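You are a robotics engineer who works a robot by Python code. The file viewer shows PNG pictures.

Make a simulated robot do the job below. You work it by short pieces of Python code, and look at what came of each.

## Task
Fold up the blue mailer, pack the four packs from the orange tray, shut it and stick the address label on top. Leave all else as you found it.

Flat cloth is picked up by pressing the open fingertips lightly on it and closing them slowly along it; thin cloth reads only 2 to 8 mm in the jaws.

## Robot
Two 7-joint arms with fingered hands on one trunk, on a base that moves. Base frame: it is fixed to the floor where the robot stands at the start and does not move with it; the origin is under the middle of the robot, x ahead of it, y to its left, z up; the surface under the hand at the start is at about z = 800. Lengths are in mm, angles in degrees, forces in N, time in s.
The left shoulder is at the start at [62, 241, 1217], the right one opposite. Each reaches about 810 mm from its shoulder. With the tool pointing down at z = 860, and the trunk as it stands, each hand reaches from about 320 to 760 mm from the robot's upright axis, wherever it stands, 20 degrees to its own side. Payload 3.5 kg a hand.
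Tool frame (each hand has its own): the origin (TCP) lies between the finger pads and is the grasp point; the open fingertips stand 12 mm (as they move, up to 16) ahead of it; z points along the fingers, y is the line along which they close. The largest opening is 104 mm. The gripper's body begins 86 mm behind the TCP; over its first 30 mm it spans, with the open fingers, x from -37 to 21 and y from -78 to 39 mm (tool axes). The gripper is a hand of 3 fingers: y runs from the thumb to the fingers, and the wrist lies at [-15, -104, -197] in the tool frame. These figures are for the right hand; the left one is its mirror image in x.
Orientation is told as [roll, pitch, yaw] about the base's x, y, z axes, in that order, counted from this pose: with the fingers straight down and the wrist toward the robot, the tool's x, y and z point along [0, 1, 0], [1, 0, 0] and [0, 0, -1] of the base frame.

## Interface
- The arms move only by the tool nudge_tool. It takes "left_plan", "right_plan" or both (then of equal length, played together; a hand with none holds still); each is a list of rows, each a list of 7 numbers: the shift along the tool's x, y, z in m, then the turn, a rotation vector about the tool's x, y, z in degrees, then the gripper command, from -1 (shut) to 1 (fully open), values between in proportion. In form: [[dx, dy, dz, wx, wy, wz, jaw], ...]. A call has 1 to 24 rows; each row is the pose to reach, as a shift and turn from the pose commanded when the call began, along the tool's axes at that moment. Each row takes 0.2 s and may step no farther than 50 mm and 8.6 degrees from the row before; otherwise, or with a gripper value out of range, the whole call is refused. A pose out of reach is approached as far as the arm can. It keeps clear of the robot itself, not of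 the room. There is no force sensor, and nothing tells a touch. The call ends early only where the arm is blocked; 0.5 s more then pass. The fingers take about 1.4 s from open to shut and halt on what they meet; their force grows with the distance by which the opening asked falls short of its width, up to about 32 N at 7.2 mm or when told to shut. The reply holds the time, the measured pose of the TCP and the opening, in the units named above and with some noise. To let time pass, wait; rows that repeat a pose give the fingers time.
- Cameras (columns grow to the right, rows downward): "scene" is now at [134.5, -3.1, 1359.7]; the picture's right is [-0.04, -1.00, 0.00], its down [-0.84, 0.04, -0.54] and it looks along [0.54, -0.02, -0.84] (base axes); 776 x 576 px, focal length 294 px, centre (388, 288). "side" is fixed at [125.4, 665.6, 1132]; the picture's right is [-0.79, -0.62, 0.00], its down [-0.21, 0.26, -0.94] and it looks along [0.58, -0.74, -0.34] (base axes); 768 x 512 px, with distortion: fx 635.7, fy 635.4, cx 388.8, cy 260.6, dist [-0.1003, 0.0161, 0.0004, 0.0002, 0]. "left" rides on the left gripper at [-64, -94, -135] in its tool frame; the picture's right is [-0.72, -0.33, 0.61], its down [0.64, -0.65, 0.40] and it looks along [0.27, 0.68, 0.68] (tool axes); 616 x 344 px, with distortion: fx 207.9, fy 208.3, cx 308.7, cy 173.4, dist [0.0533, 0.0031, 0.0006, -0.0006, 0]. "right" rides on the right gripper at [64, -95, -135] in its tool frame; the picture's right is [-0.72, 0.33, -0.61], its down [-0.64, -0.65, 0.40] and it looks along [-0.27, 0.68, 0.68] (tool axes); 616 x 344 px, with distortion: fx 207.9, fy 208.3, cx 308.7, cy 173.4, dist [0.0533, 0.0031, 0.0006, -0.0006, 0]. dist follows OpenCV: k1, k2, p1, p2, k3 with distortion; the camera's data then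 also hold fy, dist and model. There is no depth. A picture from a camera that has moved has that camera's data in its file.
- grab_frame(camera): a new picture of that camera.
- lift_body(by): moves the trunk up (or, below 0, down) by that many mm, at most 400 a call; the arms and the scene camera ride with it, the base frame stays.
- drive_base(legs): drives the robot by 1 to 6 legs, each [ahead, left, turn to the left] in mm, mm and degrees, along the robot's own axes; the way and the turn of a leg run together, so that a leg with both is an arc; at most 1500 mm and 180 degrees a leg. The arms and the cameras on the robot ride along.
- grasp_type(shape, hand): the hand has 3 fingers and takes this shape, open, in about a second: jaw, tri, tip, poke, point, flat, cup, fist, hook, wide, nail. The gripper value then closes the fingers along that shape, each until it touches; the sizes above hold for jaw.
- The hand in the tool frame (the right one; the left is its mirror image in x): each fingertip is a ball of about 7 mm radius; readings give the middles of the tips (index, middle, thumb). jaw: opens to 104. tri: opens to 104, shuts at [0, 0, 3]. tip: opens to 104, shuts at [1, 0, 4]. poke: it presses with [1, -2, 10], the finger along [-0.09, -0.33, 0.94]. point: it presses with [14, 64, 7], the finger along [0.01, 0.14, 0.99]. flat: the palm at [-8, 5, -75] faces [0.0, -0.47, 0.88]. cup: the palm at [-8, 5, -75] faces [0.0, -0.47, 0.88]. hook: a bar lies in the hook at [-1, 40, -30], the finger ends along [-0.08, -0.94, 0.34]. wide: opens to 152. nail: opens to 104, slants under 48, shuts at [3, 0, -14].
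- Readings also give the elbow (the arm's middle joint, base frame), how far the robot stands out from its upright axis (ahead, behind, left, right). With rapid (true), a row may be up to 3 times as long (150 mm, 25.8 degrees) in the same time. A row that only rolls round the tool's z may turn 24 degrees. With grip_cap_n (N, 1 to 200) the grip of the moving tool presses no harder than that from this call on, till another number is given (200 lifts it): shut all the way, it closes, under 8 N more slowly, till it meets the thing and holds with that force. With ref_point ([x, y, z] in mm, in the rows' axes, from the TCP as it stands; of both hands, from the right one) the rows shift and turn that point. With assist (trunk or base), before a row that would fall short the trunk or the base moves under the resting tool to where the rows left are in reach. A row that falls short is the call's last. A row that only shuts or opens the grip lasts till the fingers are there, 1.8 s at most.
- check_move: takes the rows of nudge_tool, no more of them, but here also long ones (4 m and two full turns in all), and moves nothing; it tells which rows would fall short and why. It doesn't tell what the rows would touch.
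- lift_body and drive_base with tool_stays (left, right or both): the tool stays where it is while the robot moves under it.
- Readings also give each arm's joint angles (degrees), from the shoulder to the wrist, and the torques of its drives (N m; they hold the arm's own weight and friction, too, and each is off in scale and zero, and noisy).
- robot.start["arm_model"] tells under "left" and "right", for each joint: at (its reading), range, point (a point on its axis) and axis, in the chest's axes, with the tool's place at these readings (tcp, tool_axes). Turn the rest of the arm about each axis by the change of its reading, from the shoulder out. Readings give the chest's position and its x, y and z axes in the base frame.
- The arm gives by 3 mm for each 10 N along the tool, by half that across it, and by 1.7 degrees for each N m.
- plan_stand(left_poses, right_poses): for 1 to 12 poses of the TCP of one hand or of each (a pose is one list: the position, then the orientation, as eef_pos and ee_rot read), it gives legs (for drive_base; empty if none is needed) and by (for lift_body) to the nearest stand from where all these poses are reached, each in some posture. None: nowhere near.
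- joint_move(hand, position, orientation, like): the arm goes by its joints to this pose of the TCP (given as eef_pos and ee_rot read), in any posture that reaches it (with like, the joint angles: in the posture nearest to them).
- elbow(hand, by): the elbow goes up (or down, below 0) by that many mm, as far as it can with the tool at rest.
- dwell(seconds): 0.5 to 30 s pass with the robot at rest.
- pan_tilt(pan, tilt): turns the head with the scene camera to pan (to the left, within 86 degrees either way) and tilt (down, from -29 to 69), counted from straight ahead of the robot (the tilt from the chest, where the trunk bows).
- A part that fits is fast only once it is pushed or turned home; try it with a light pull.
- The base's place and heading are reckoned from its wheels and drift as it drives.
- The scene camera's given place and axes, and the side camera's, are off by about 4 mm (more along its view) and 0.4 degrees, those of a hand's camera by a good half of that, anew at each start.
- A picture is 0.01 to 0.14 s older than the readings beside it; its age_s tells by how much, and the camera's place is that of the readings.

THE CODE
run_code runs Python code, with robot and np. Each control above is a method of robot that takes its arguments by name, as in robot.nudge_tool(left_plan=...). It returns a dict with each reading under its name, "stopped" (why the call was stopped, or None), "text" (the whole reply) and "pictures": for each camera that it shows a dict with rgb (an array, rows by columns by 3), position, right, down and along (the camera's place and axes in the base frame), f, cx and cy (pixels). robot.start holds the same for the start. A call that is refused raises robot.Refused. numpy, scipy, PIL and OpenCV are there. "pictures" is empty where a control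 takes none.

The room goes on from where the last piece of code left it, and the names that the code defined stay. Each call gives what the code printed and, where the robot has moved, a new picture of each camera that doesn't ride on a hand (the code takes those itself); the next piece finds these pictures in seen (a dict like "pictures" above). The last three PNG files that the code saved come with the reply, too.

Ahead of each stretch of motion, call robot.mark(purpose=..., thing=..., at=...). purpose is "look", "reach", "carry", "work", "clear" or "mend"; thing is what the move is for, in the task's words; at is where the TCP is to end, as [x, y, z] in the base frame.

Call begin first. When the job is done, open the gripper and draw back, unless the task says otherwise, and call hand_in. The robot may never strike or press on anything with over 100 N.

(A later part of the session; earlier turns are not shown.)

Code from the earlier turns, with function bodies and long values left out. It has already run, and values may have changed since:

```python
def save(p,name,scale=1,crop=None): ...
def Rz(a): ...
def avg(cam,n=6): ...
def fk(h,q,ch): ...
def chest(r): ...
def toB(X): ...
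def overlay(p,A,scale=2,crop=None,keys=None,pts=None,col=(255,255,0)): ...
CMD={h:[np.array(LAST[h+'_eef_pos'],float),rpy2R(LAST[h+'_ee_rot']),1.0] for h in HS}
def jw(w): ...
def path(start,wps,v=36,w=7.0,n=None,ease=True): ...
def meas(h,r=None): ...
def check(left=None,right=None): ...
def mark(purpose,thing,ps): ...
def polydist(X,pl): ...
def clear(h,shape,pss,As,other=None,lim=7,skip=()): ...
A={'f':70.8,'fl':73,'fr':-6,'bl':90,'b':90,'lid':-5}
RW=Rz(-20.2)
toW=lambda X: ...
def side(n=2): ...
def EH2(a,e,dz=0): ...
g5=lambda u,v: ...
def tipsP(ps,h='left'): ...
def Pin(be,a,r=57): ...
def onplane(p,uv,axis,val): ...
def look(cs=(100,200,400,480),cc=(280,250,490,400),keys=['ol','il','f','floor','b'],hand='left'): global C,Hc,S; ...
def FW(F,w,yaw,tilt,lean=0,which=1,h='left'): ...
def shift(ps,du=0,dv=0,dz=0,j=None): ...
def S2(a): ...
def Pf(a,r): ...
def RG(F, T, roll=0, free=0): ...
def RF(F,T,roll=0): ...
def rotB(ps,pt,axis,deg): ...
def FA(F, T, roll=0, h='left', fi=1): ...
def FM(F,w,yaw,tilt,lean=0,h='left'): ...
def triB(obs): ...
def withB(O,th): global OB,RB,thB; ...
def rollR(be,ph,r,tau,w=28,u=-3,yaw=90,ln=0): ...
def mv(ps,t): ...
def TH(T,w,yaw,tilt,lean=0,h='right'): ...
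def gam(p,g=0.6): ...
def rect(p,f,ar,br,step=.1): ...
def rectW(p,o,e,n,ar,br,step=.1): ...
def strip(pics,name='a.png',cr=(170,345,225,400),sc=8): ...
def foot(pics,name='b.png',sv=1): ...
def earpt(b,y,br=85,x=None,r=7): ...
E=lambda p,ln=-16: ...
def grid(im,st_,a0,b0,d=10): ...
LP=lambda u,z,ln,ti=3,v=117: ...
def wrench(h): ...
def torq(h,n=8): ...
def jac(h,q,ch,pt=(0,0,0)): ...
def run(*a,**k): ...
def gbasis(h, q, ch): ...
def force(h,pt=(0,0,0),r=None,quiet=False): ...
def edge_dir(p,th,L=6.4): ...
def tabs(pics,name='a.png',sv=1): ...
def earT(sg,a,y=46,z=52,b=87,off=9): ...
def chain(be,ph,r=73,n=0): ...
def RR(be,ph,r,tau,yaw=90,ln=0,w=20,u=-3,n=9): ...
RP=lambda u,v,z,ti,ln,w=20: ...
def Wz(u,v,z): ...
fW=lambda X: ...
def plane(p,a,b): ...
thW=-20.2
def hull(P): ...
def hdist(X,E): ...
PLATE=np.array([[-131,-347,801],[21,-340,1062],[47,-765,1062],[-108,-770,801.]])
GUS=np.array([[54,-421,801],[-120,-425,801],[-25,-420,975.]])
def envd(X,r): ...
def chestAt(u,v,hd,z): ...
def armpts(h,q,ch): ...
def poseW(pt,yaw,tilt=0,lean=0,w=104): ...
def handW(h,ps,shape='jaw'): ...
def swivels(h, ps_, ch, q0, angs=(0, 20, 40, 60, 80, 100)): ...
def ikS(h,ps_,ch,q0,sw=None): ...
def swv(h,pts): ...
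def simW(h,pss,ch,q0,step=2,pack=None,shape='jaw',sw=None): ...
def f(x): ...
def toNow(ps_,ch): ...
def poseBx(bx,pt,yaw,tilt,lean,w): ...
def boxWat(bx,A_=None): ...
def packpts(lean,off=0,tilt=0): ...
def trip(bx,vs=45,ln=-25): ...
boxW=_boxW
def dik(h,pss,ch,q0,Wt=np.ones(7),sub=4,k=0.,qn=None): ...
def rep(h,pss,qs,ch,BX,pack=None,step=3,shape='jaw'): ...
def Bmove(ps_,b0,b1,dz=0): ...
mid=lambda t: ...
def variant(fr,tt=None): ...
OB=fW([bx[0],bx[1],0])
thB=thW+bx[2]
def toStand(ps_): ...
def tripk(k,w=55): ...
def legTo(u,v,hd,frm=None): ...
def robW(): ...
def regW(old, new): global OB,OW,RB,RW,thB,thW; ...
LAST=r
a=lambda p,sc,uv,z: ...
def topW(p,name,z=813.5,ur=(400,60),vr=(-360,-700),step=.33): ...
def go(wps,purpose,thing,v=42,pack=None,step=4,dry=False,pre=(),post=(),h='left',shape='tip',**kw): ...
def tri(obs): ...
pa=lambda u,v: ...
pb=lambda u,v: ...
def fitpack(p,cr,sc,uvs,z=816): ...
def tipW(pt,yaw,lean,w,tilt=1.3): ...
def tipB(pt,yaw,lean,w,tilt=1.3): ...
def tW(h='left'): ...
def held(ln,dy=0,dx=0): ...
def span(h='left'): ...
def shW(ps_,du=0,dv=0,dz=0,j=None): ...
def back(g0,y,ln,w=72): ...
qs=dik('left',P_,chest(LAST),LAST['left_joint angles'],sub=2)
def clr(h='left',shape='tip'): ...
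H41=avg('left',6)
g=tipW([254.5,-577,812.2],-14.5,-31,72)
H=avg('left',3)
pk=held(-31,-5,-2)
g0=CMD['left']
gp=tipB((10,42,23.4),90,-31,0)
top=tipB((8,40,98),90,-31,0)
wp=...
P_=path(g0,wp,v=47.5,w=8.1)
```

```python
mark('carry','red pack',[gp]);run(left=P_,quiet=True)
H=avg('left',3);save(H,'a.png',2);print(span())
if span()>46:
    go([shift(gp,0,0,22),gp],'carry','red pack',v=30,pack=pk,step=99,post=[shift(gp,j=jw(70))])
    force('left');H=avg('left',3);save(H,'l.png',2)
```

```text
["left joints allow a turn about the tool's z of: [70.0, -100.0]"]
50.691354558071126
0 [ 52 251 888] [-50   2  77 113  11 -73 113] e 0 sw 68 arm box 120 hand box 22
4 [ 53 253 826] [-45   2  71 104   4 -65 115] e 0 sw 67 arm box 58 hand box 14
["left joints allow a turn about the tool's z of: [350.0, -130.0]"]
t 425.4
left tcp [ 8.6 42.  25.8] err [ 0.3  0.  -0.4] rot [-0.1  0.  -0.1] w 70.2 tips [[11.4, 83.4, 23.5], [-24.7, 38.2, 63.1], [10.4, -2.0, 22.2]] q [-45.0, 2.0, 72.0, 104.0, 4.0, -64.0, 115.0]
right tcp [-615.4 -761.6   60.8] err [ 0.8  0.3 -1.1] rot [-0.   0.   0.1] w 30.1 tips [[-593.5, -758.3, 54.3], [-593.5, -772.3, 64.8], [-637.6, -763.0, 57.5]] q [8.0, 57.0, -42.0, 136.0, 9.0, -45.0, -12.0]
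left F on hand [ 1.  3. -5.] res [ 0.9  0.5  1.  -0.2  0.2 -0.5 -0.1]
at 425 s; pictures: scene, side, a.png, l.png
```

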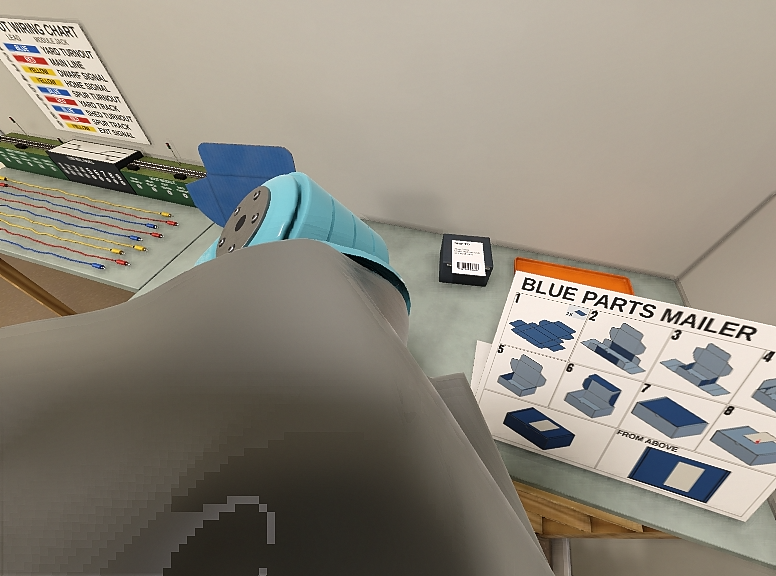

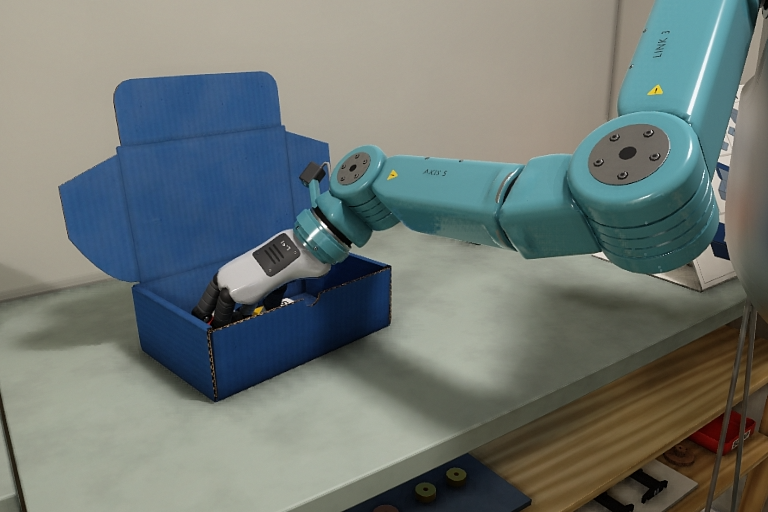

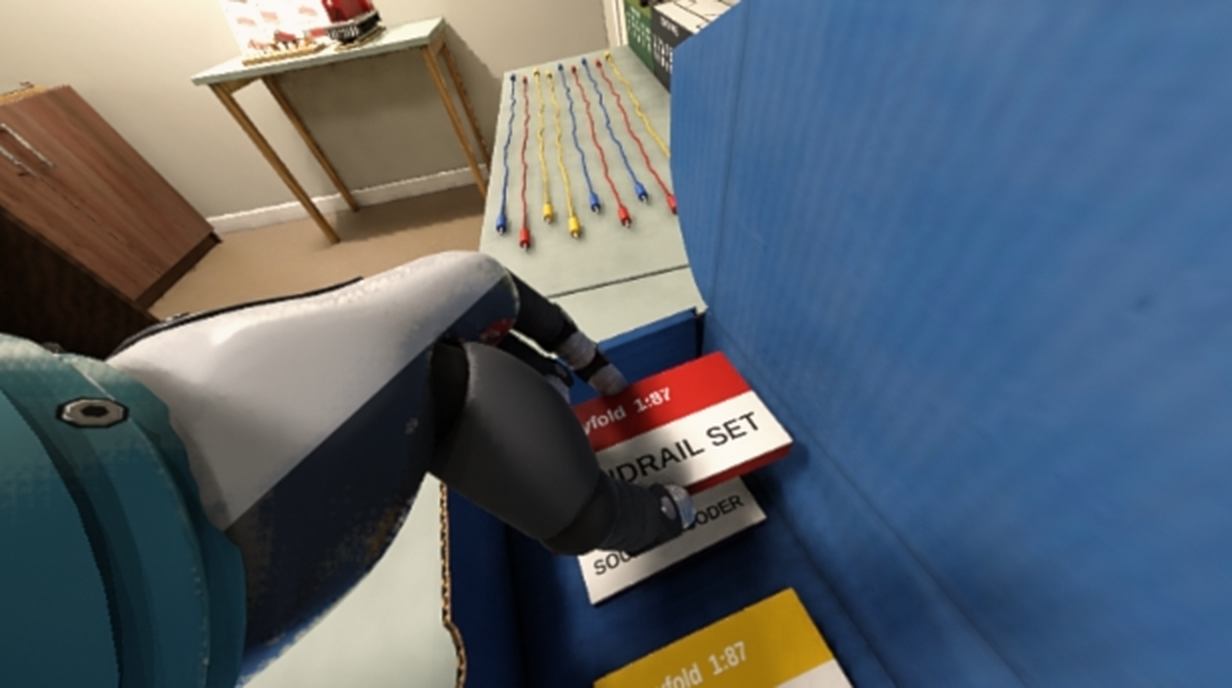

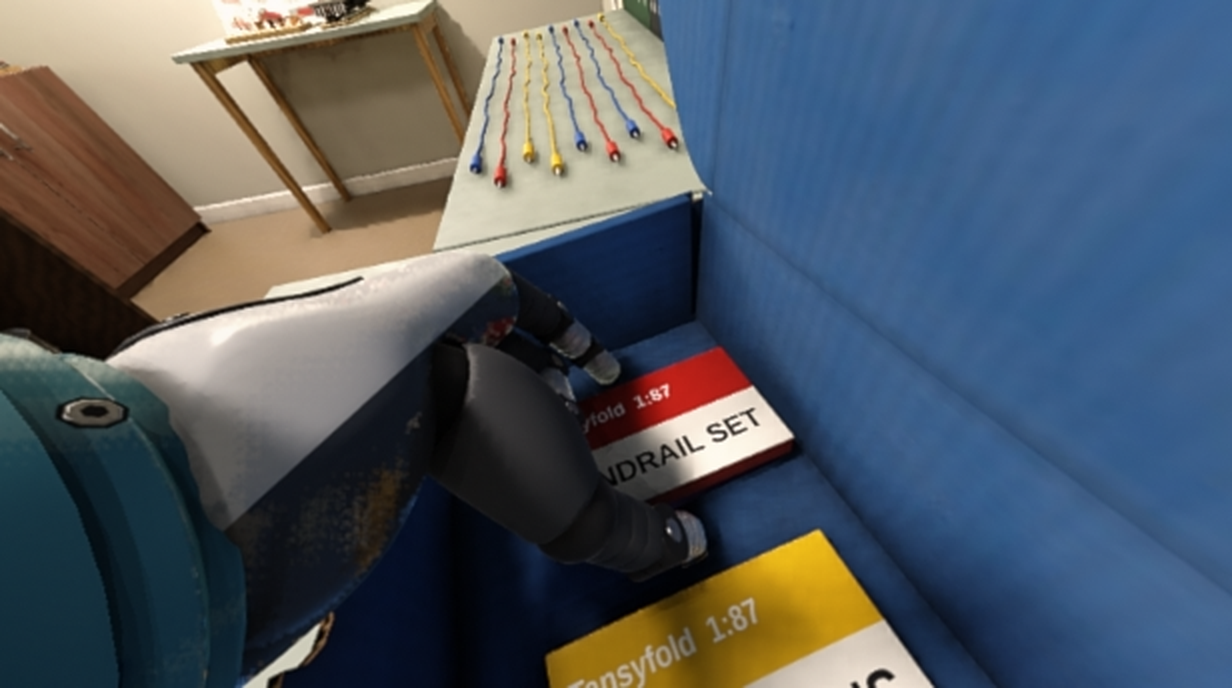

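```python
g0=CMD['left'];c_=chest(LAST)
def back2(ln,w=74): return [shift(g0,-1,0,40,j=jw(w)),tipB((4,25,100),85,-31,w),tipB((-7,-110,107),52,-31,w),tipB((0,-215,110),22,ln,w),tipW([205,-290,921],0,ln,w)]
Pb=path(g0,back2(-31),v=47,w=8);qb=dik('left',Pb,c_,LAST['left_joint angles'],sub=2)[-1];print(len(Pb),swv('left',fk('left',qb,c_)[2]))
for y,ln,dv,sw in [(-4,-31,10,None),(-15,-31,10,None),(-25,-31,10,None),(-25,-38,10,None),(-25,-31,20,None),(-25,-25,10,None),(-25,-31,10,80),(-15,-35,10,80)]:
    g=tipW([164+.07*dv,-600+dv,812],y,ln,78);P_=path(Pb[-1],[tipW([205,-480,890],y,ln,78),shW(g,8,8,35),g],v=45)
    qs=dik('left',P_,c_,qb,sub=2);q=qs[-1] if sw is None else ikS('left',g,c_,qs[-1],sw)[0]
    print(y,ln,dv,end=' ');rep('left',[g],[q],c_,boxW(),shape='tip')
    Xa,ra=armpts('left',q,c_);d=polydist(toW(Xa),PLATE);print('    axis dist',round(d.min()),'at',d.argmin(),'gus',round((polydist(toW(Xa),GUS)).min()))
sd3=side(4);save(sd3,'a.png',3,(270,90,768,320))
```

```text
20 70.51167337215537
-4 -31 10 0 [ 165 -588  815] [ 30  27 -27  84   1 -58  91] e 0 sw 41 arm board -14 hand board 25
    axis dist 46 at 15 gus 65
-15 -31 10 0 [ 165 -588  815] [ 30  31 -27  83  13 -50  78] e 0 sw 45 arm board 5 hand board 47
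    axis dist 64 at 16 gus 90
-25 -31 10 0 [ 165 -588  815] [ 32  35 -29  80  27 -43  63] e 0 sw 50 arm board 21 hand board 69
    axis dist 81 at 16 gus 114
-25 -38 10 0 [ 166 -588  815] [ 30  35 -27  78  33 -36  61] e 0 sw 50 arm board 33 hand disp 63
    axis dist 92 at 16 gus 119
-25 -31 20 0 [ 166 -578  815] [ 31  36 -28  81  28 -43  63] e 0 sw 51 arm board 25 hand disp 69
    axis dist 84 at 16 gus 118
-25 -25 10 0 [ 165 -589  815] [ 35  34 -32  80  23 -50  64] e 0 sw 50 arm board 10 hand board 57
    axis dist 70 at 15 gus 109
-25 -31 10 0 [ 165 -588  815] [ 50  47 -65  80  27 -34  92] e 0 sw 80 arm board 26 hand board 69
    axis dist 86 at 16 gus 126
-15 -35 10 0 [ 165 -588  815] [ 49  47 -66  83  14 -39 113] e 0 sw 80 arm board 19 hand gus 54
    axis dist 78 at 16 gus 103
at 425 s; pictures: a.png
```

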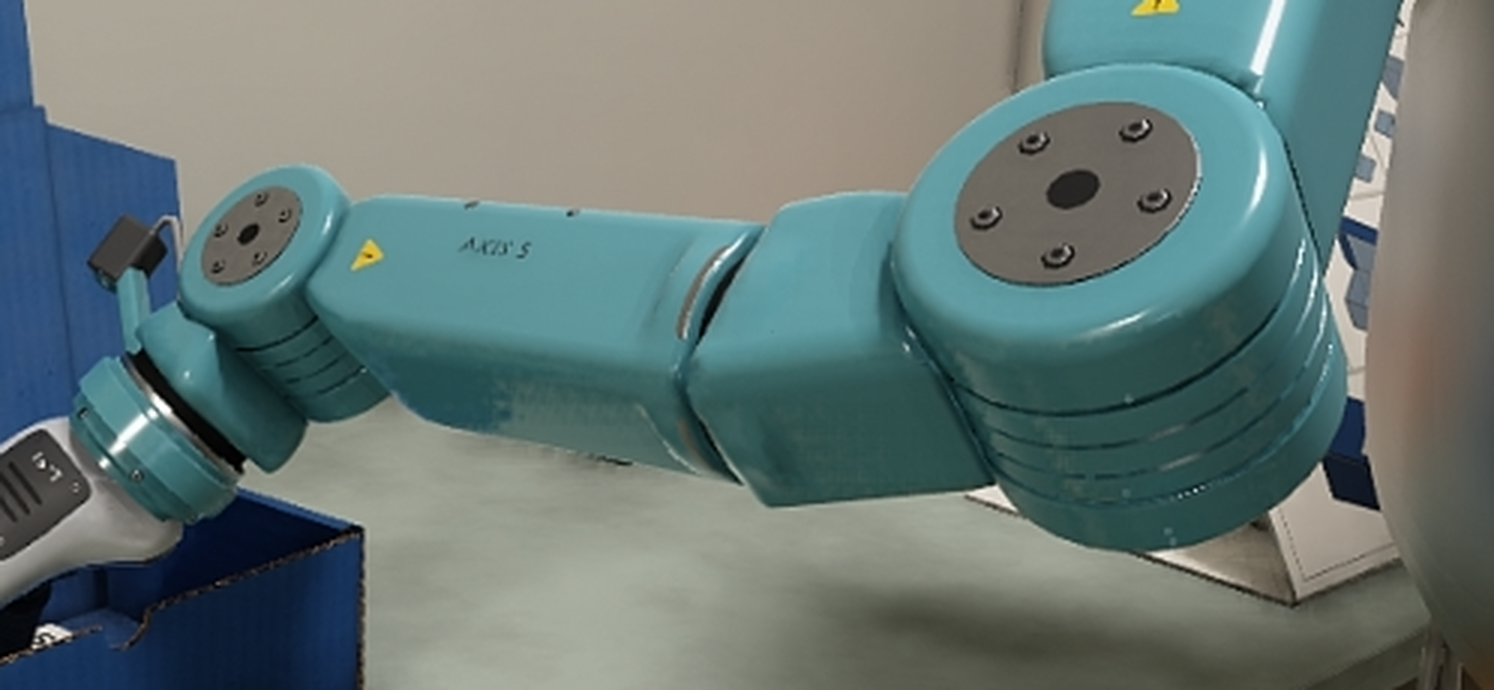

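```python
wp=back2(-33,78)[:-1]+[tipW([205,-290,921],-3,-35,80),tipW([205,-470,893],-23,-35,80),tipW([174,-582,850],-25,-35,80)]
P_=path(g0,wp,v=47.5,w=8.1);print(len(P_))
qs=dik('left',P_,c_,LAST['left_joint angles'],sub=2);rep('left',P_,qs,c_,boxW(),step=2,shape='tip');check(left=P_)
k=len(P_)-5
P1=path(g0,wp[:-1],v=47.5,w=8.1);print(len(P1))
```

```text
25
0 [ 53 253 849] [-47   2  73 108   7 -68 114] e 0 sw 67 arm box 81 hand box 14
2 [ 52 218 905] [-54  -2  76 120  16 -68 108] e 0 sw 72 arm box 141 hand box 58
4 [ 61 154 908] [-58  -5  72 128  19 -60 101] e 0 sw 76 arm box 152 hand box 23
6 [ 76  94 910] [-61  -5  67 133  22 -53  95] e 0 sw 80 arm box 157 hand box 34
8 [ 91  47 912] [-64  -1  64 133  29 -43  86] e 7 sw 84 arm box 152 hand box 31
10 [110  -8 913] [-64   5  62 132  37 -38  75] e 9 sw 84 arm box 148 hand box 38
12 [137 -84 917] [-61  15  59 134  37 -42  74] e 0 sw 80 arm box 159 hand box 75
14 [ 168 -173  921] [-53  29  52 132  36 -47  75] e 0 sw 74 arm disp 141 hand disp 38
16 [ 198 -263  924] [-42  45  42 125  38 -48  75] e 0 sw 72 arm disp 138 hand disp 35
18 [ 214 -349  919] [-27  60  24 115  41 -43  76] e 0 sw 76 arm board 115 hand disp 33
20 [ 209 -438  903] [  5  64  -8 104  44 -40  72] e 0 sw 75 arm board 84 hand disp 49
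22 [ 195 -521  879] [ 24  50 -22  93  40 -44  64] e 0 sw 61 arm board 53 hand disp 62
24 [ 175 -580  853] [ 32  39 -27  85  34 -44  63] e 0 sw 52 arm board 28 hand disp 57
left 25 ['every row is in reach']
22
at 425 s; pictures: scene, side
```

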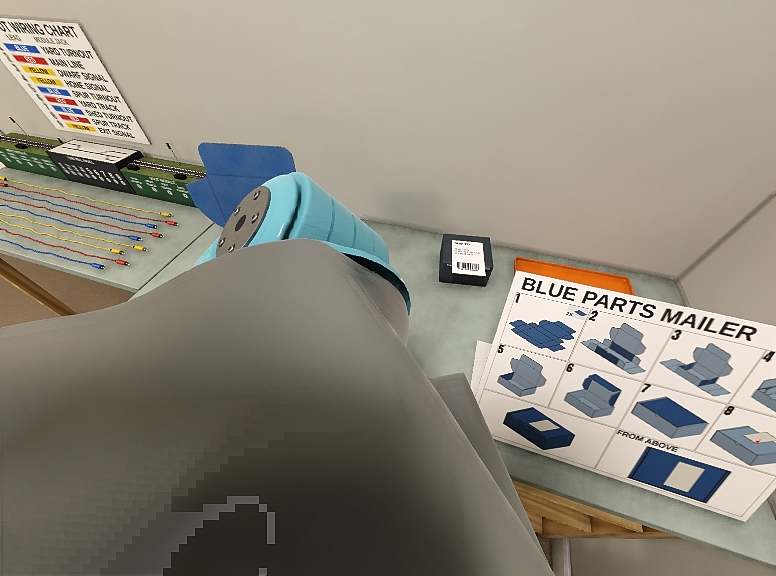

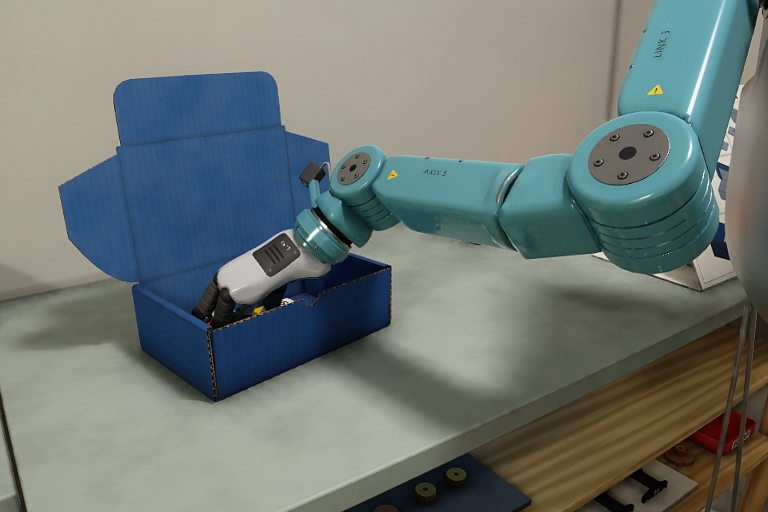

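```python
g=tipW([164.5,-596,812],-25,-35,80)
mark('reach','green pack',[g]);run(left=P1);clr()
go([shW(g,10,14,38),shW(g,1,1,14),g],'reach','green pack',v=36,step=1,dry=True)
H42=avg('left',5);topW(H42,'a.png',816,(260,80),(-500,-700),.25);
```

```text
["left joints allow a turn about the tool's z of: [20.0, -150.0]"]
t 430.2
left tcp [ -16.7 -693.4   96.5] err [1.1 1.1 0.8] rot [0.3 0.3 0.1] w 79.3 tips [[19.8, -723.8, 94.6], [0.2, -663.3, 130.3], [-55.8, -665.1, 92.7]] q [12.0, 51.0, -4.0, 100.0, 46.0, -48.0, 56.0]
right tcp [-615.3 -761.7   60.8] err [ 0.9  0.2 -1.1] rot [-0.   0.   0.1] w 30.1 tips [[-593.3, -758.4, 54.3], [-593.4, -772.4, 64.8], [-637.5, -763.1, 57.5]] q [8.0, 57.0, -42.0, 136.0, 9.0, -45.0, -11.0]
0 [ 207 -467  896] [ 12  51  -4 100  46 -48  56] e 1 sw 59 arm board 77 hand disp 61
0 [ 202 -489  895] [ 16  48  -8  98  43 -49  57] e 0 sw 55 arm board 64 hand disp 69
1 [ 195 -524  887] [ 22  43 -12  94  39 -50  57] e 0 sw 50 arm board 46 hand board 67
2 [ 187 -553  873] [ 26  39 -16  90  36 -49  56] e 0 sw 47 arm board 34 hand board 63
3 [ 177 -576  857] [ 29  35 -18  86  33 -48  56] e 0 sw 44 arm board 26 hand disp 61
4 [ 167 -593  831] [ 29  31 -20  81  30 -44  56] e 0 sw 41 arm board 19 hand disp 67
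5 [ 165 -594  815] [ 29  30 -20  78  29 -42  55] e 0 sw 41 arm board 20 hand disp 68
left 6 ['every row is in reach']
at 430 s; pictures: scene, side, a.png
```

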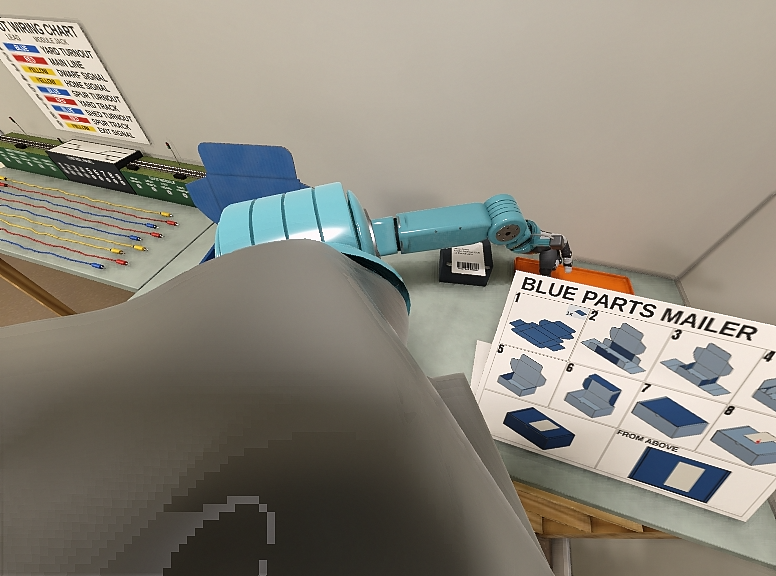

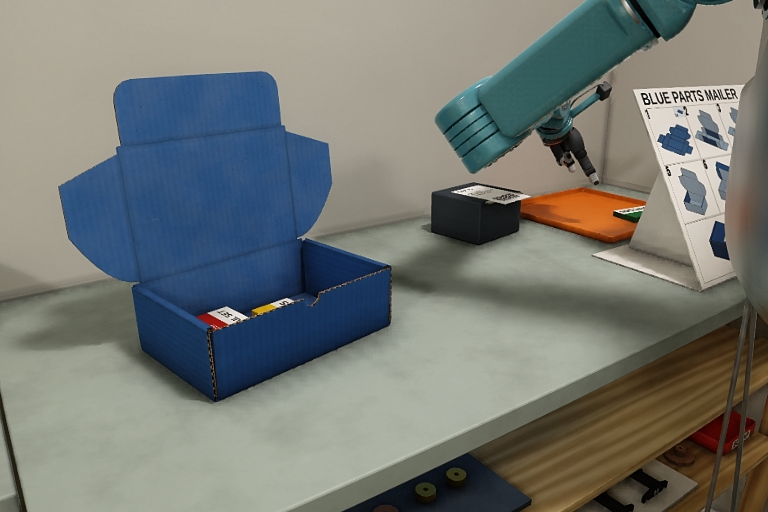

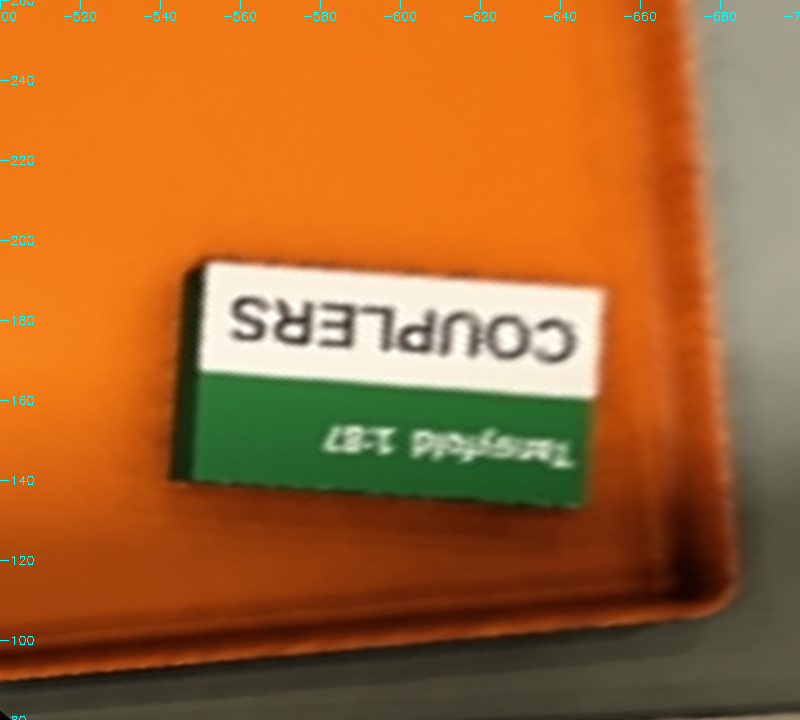

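```python
g=tipW([165.5,-596,811.3],-26,-36,80)
go([shW(g,10,14,38),shW(g,1,1,14),g],'reach','green pack',v=32,step=99,post=[shift(g,j=-1)],grip_cap_n=10)
print(tW(),span(),LAST['left_fingertips']);clr();force('left')
H43=avg('left',4);save(H43,'l.png',2);topW(H43,'a.png',816,(260,80),(-500,-700),.25);
```

```text
0 [ 203 -485  895] [ 15  49  -7  98  44 -49  56] e 0 sw 56 arm board 67 hand disp 70
7 [ 166 -594  814] [ 29  30 -20  77  32 -40  52] e 0 sw 42 arm board 23 hand disp 64
["left joints allow a turn about the tool's z of: [20.0, -100.0]"]
t 433.9
left tcp [ -85.  -806.5   15.7] err [1.6 0.8 1.7] rot [-0.2  0.3  0. ] w 50.8 tips [[-66.2, -825.7, 13.1], [-63.8, -773.9, 53.4], [-116.2, -784.6, 13.8]] q [29.0, 30.0, -20.0, 77.0, 33.0, -40.0, 51.0]
right tcp [-615.6 -761.4   60.9] err [ 0.5  0.5 -1. ] rot [-0.   0.   0.1] w 30.1 tips [[-593.7, -758.2, 54.4], [-593.7, -772.1, 64.9], [-637.8, -762.8, 57.6]] q [8.0, 57.0, -42.0, 136.0, 9.0, -45.0, -11.0]
[[190.5, -607.2, 813.1], [180.3, -556.4, 853.4], [132.1, -579.4, 813.8]] 51.23538445085501 [[-0.3, 26.7, 4.1], [8.7, -3.9, -53.3], [-2.0, -38.0, 2.8]]
0 [ 168 -593  816] [ 29  30 -20  77  33 -40  51] e 0 sw 41 arm board 24 hand disp 62
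left F on hand [ 1. -7. -2.] res [-1.1 -0.4  0.5  0.9 -0.5  0.4 -0.1]
at 434 s; pictures: scene, side, l.png, a.png
```

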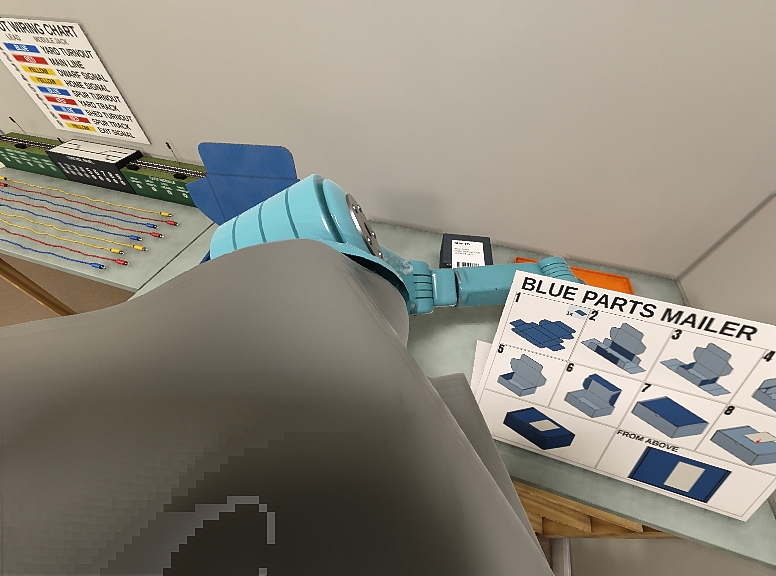

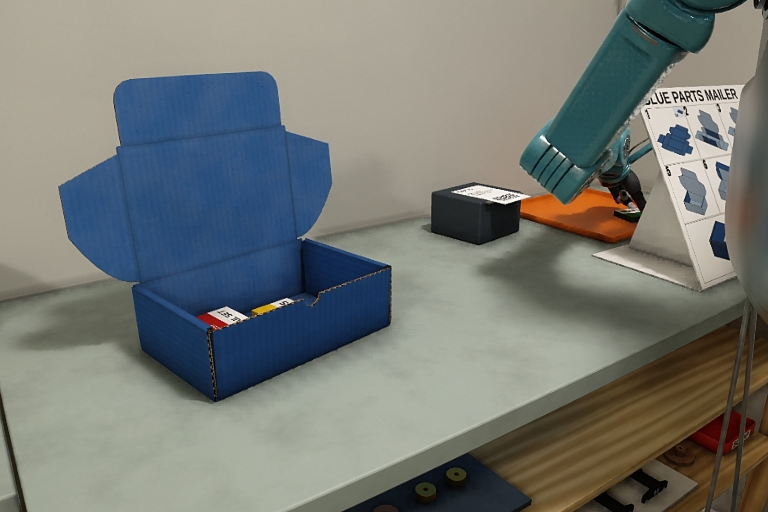

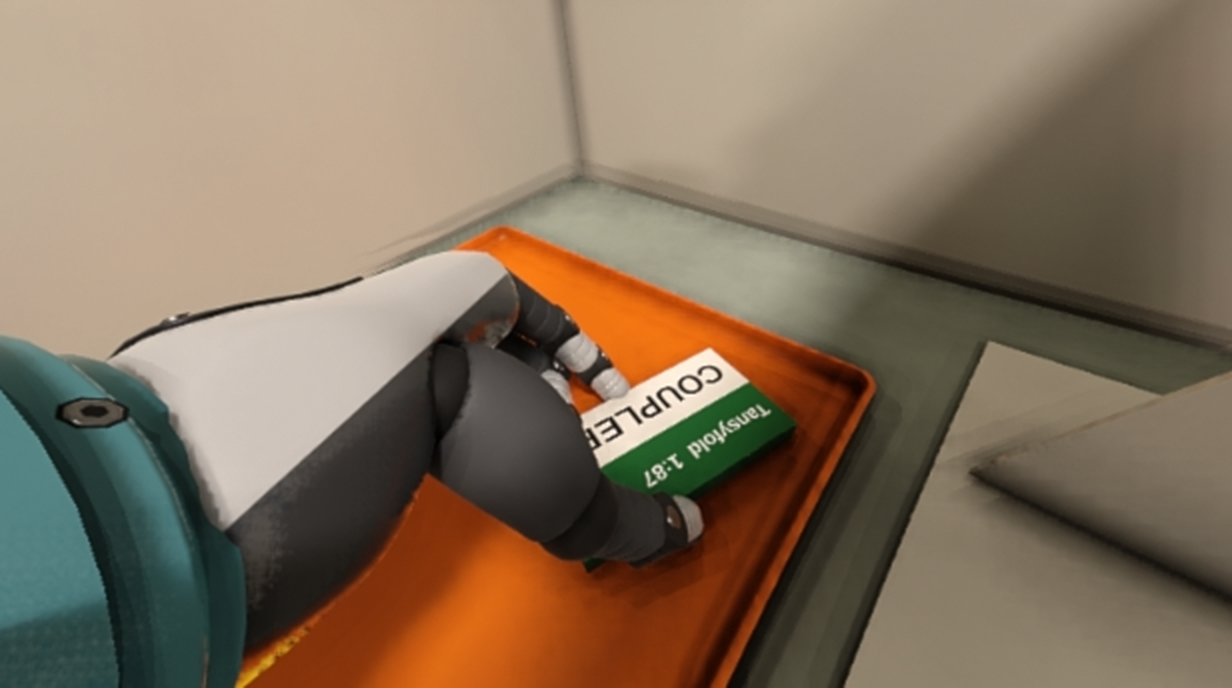

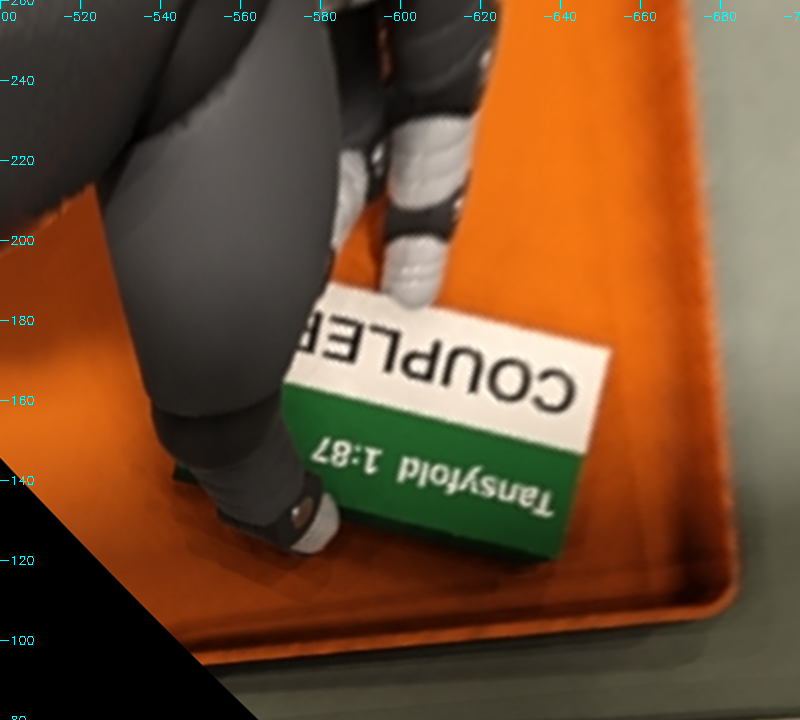

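```python
g0=CMD['left'];p,R=meas('left')
Pw=np.array([fW([158.2,-597.2,0])+RW@Rz(-13.5)@[a,b,c] for a in(-27.5,27.5) for b in np.linspace(-50,50,5) for c in(805,816)]);pk=(Pw-p)@R
gp=tipB((8,-38,23.2),77.5,-33,0);top=tipB((4,-42,100),76,-33,0)
Xb=np.array([toB(x) for x in pk@gp[1].T+gp[0]]);print(Xb.min(0).round(),Xb.max(0).round(),Xb[[0,8,10,18]].round(1))
wp=[shW(g0,6,10,32),tipW([200,-490,890],-22,-36,0),tipW([205,-290,922],3,-35,0),tipB((0,-215,112),22,-34,0),tipB((-5,-120,108),50,-33,0),top]
P_=path(g0,wp,v=47,w=8);print(len(P_));P2=path(top,[shift(gp,0,0,22),gp],v=30)+[shift(gp,j=jw(64))]
rep('left',P_+P2,dik('left',P_+P2,chest(LAST),LAST['left_joint angles'],sub=2),chest(LAST),boxW(),pack=pk,step=2,shape='tip');check(left=P_+P2);clear('left','tip',P2[-1:],A,lim=15)
```

```text
[-38. -73. 812.] [ 62. -18. 829.] [[ 61.7 -73.2 811.6]
 [-38.1 -73.3 817.2]
 [ 61.7 -18.2 812.4]
 [-38.1 -18.3 818. ]]
23
0 [ 170 -589  837] [ 29  32 -19  81  33 -44  53] e 0 sw 42 arm board 24 hand disp 59
2 [ 193 -522  883] [ 21  43 -11  94  39 -49  57] e 0 sw 50 arm board 47 hand disp 65
4 [ 208 -436  905] [  3  51   4 107  38 -51  66] e 0 sw 58 arm board 73 hand disp 54
6 [ 213 -346  921] [-19  49  25 118  35 -54  73] e 0 sw 62 arm board 103 hand disp 30
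8 [ 197 -261  925] [-34  38  41 128  32 -57  75] e 0 sw 61 arm box 127 hand disp 33
10 [ 167 -171  922] [-46  25  52 134  34 -53  73] e 0 sw 66 arm disp 139 hand disp 30
12 [136 -82 919] [-56  12  60 135  38 -46  71] e 0 sw 74 arm box 160 hand box 74
14 [109  -7 915] [-62   3  64 132  41 -40  69] e 0 sw 81 arm box 150 hand box 53
16 [ 91  47 913] [-58  -5  68 132  34 -45  76] e 0 sw 77 arm box 154 hand box 25
18 [ 78  92 911] [-53  -8  72 133  25 -55  85] e 0 sw 70 arm box 155 hand box 19
20 [ 70 137 907] [-47  -8  76 130  17 -64  93] e 0 sw 63 arm box 147 hand box 13
22 [ 67 170 903] [-43  -5  78 127  10 -71  99] e 0 sw 58 arm box 137 hand box 25
24 [ 70 174 864] [-39  -6  75 121   5 -66 100] e 0 sw 57 arm box 100 hand box 18
26 [ 70 175 826] [-36  -7  73 115   0 -61 101] e 0 sw 55 arm box 64 hand box 11
27 [ 70 175 826] [-36  -7  73 115   0 -61 101] e 0 sw 55 arm box 64 hand box 11
left 28 ['every row is in reach']
0 floor:thumbtip 13, f:palm 11
at 434 s; pictures: scene, side
```

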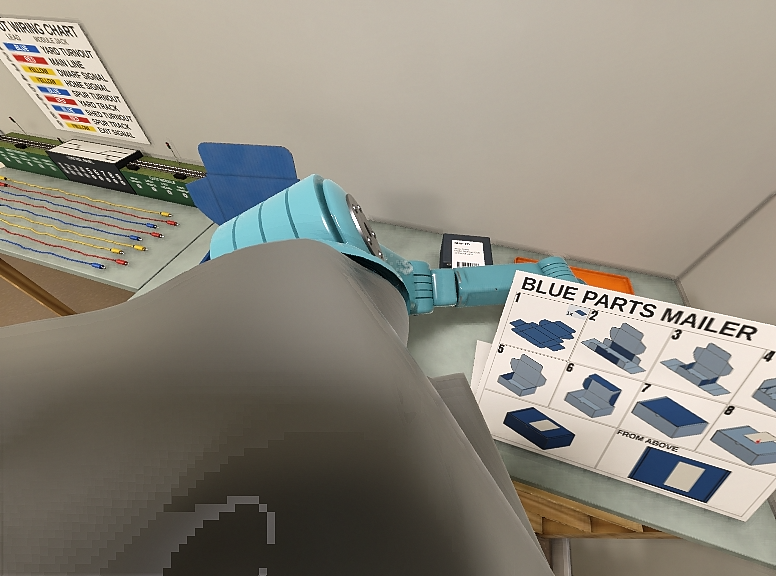

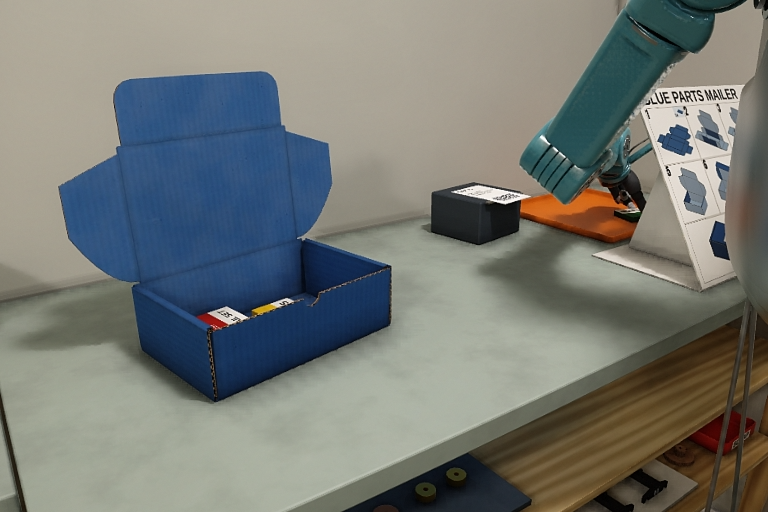

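```python
gp=tipB((8,-38,23.4),77.5,-35.3,0);top=tipB((4,-42,102),76,-35,0);wp[-1]=top;wp[-2]=tipB((-5,-120,111),50,-35,0)
P_=path(g0,wp,v=47,w=8);mark('carry','green pack',[gp]);run(left=P_)
H44=avg('left',4);save(H44,'l.png',2);print(span())
p,R=meas('left');Xt=pk[1::2]@R.T+p;save(overlay(H44,A,3,(250,100,550,344),keys=['b'],pts=[toB(x) for x in Xt[[0,4,5,9]]]),'a.png')
```

```text
["left joints allow a turn about the tool's z of: [350.0, -90.0]"]
t 439.1
left tcp [  2.6 -41.1 104.8] err [0.4 0.5 0.1] rot [-0.1 -0.2  0. ] w 48.7 tips [[10.7, -13.7, 101.4], [-39.1, -34.2, 148.5], [-3.5, -78.7, 102.9]] q [-58.0, -2.0, 68.0, 127.0, 10.0, -65.0, 119.0]
right tcp [-615.6 -761.7   61. ] err [ 0.6  0.2 -0.9] rot [-0.   0.   0.1] w 30.1 tips [[-593.6, -758.4, 54.5], [-593.7, -772.4, 65.0], [-637.8, -763.1, 57.7]] q [8.0, 57.0, -42.0, 136.0, 9.0, -45.0, -11.0]
52.99278156311405
at 439 s; pictures: scene, side, l.png, a.png
```

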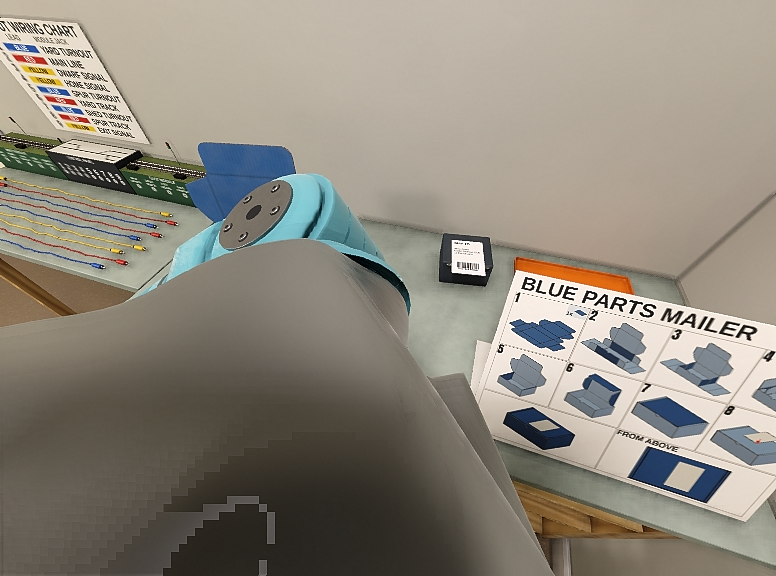

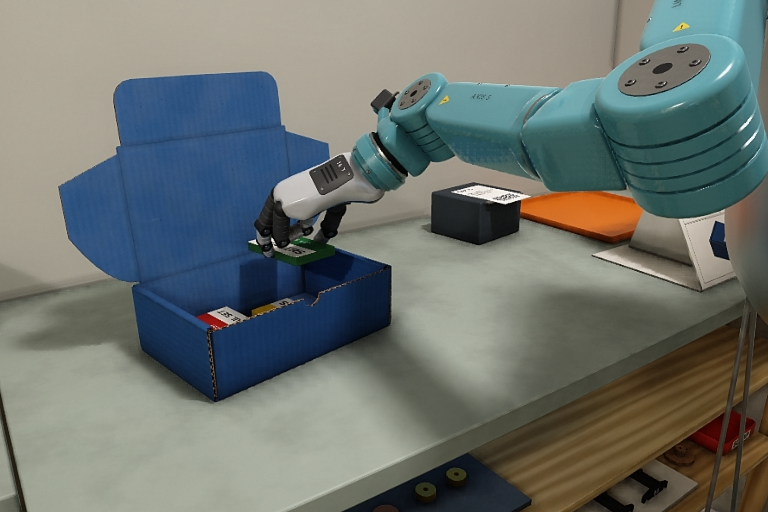

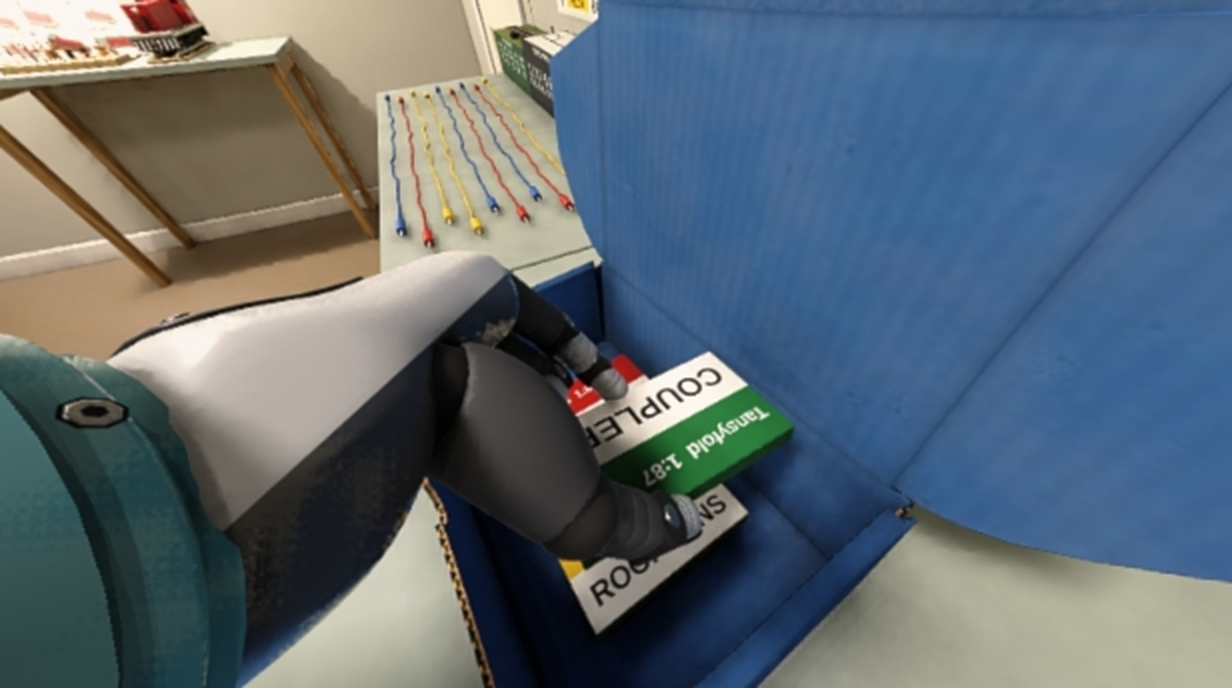

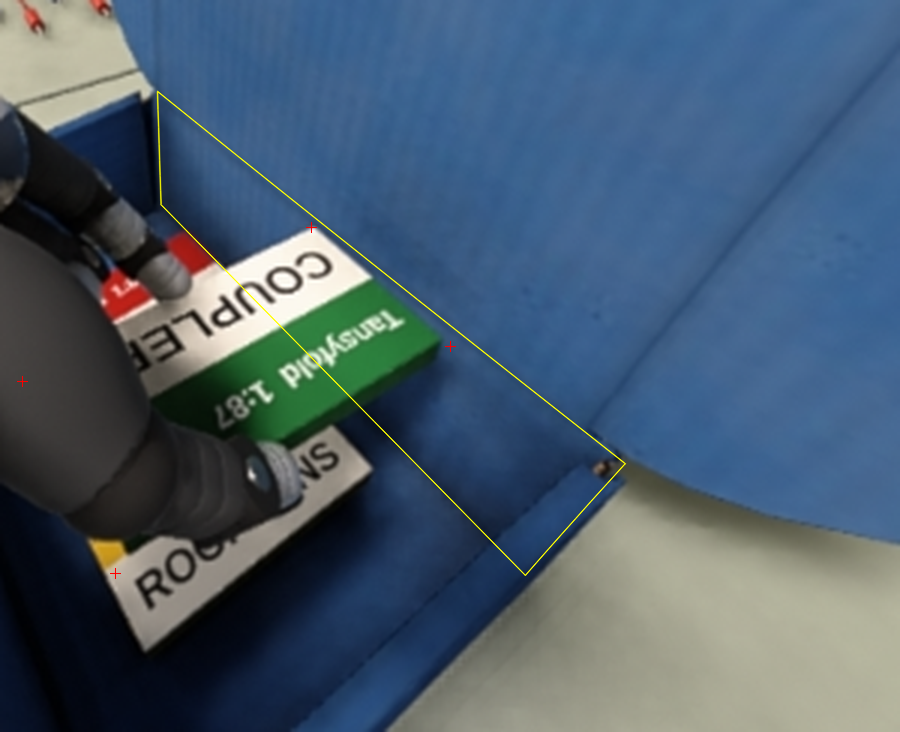

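```python
go([shift(gp,0,0,22),gp],'carry','green pack',v=30,pack=pk,step=99,post=[shift(gp,j=jw(66))])
force('left');H=avg('left',3);save(H,'l.png',2)
```

```text
0 [ 68 172 892] [-57  -2  66 125   8 -65 119] e 0 sw 77 arm box 124 hand box 23
4 [ 70 175 826] [-49  -2  61 115  -2 -58 121] e 0 sw 74 arm box 63 hand box 7
["left joints allow a turn about the tool's z of: [330.0, -120.0]"]
t 441.3
left tcp [  6.7 -37.3  24.7] err [ 0.5  0.3 -1.4] rot [ 0.   0.1 -0.1] w 68.1 tips [[18.4, 0.9, 22.6], [-28.6, -34.5, 58.7], [-0.3, -79.1, 22.3]] q [-50.0, -1.0, 60.0, 114.0, -2.0, -57.0, 123.0]
right tcp [-615.4 -761.6   60.8] err [ 0.8  0.3 -1.1] rot [-0.   0.   0.1] w 30.1 tips [[-593.5, -758.3, 54.3], [-593.5, -772.3, 64.8], [-637.6, -763.0, 57.5]] q [8.0, 57.0, -42.0, 136.0, 9.0, -45.0, -12.0]
left F on hand [ 0.  1. -3.] res [ 0.7  0.2  0.6  0.2  0.2 -0.5 -0.1]
at 441 s; pictures: scene, side, l.png
```

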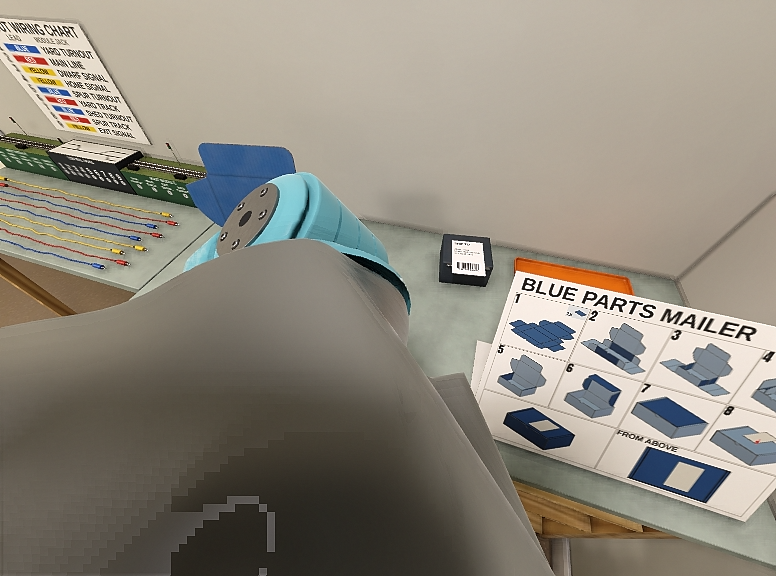

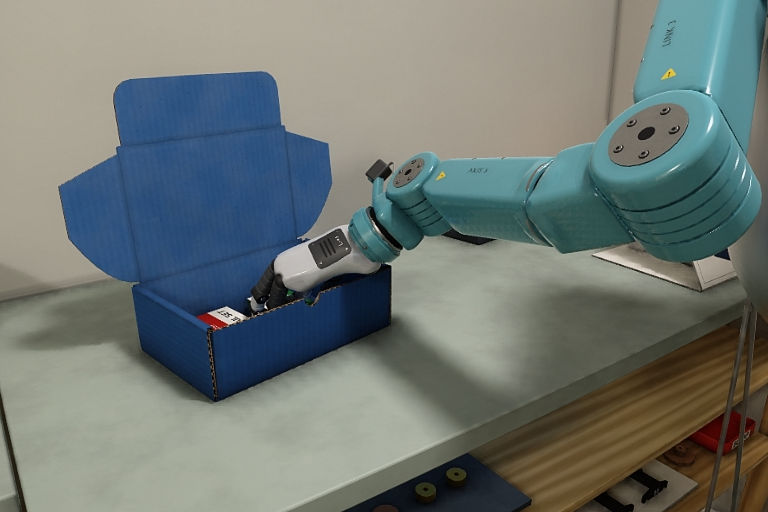

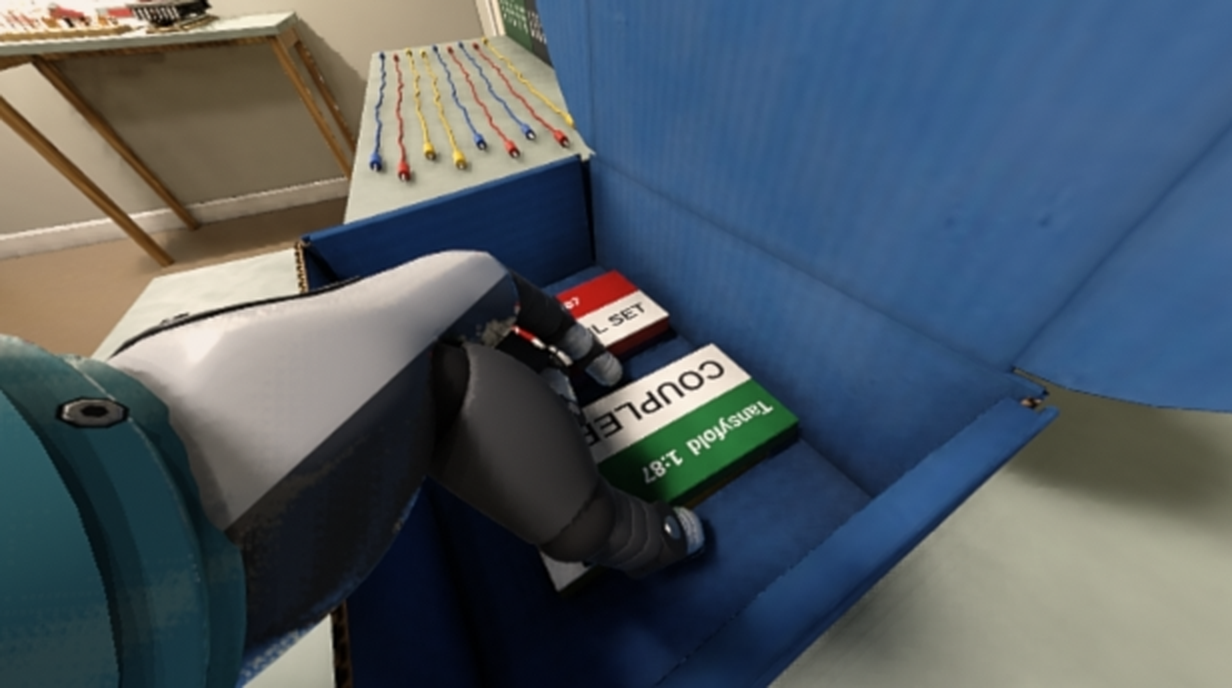

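```python
print(LAST['text']); print(robW(),toW(OB).round(1),round(thB-thW,2),A)
```

```text
t: 441.3
left_eef_pos: [658.2, 163.4, 824.7]
left_ee_rot: [-35.2, -1.3, 69.1]
left_grip_width: 68.1
left_shape: tip
left_fingertips: [[-0.8, 39.8, 4.3], [9.0, -4.1, -48.1], [-1.0, -42.3, 2.5]]
left_joint angles: [-50.1, -1.4, 60.0, 114.1, -1.9, -57.4, 122.8]
left_joint torques: [-6.97, 3.9, 5.73, 4.37, -0.79, 0.26, 0.04]
left_elbow: [244.7, 191.6, 1037.5]
right_eef_pos: [-62.1, -463.2, 860.8]
right_ee_rot: [-38.7, -2.5, -6.6]
right_grip_width: 30.1
right_shape: jaw
right_fingertips: [[6.7, 21.7, 4.2], [-10.8, 21.7, 4.7], [0.9, -22.4, 2.3]]
right_joint angles: [8.0, 57.0, -41.8, 135.8, 9.1, -44.7, -11.5]
right_joint torques: [4.46, 6.21, 3.44, 4.09, -0.23, 0.62, 0.08]
right_elbow: [-418.5, -236.4, 1039.2]
left joints allow a turn about the tool's z of: [330.0, -120.0]
trunk travel left (down, up): [-314.0, 440.0]
robot x, y, heading: [29.6, -43.7, -77.1]
stands out: [420.0, 261.0, 691.0, 555.0]
chest position: [42.2, -82.3, 1219.7]
chest axes: [[0.22, -0.9686, -0.116], [0.9752, 0.2215, 0.0], [0.0257, -0.1131, 0.9933]]
head pan, tilt: [76.1, 49.9]
(np.float64(-432.3), np.float64(-254.9), np.float64(-54.8)) [ 55. 210.   0.] 14.0 {'f': 86.5, 'fl': 90, 'fr': 88, 'bl': 90, 'b': 84.2, 'lid': 0.9, 'br': 88, 'dr': 5.4, 'dl': 1.5, 'ol': 90, 'il': 180, 'or': 90, 'ir': 180}
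at 441 s; pictures: none, as the robot has not moved
```

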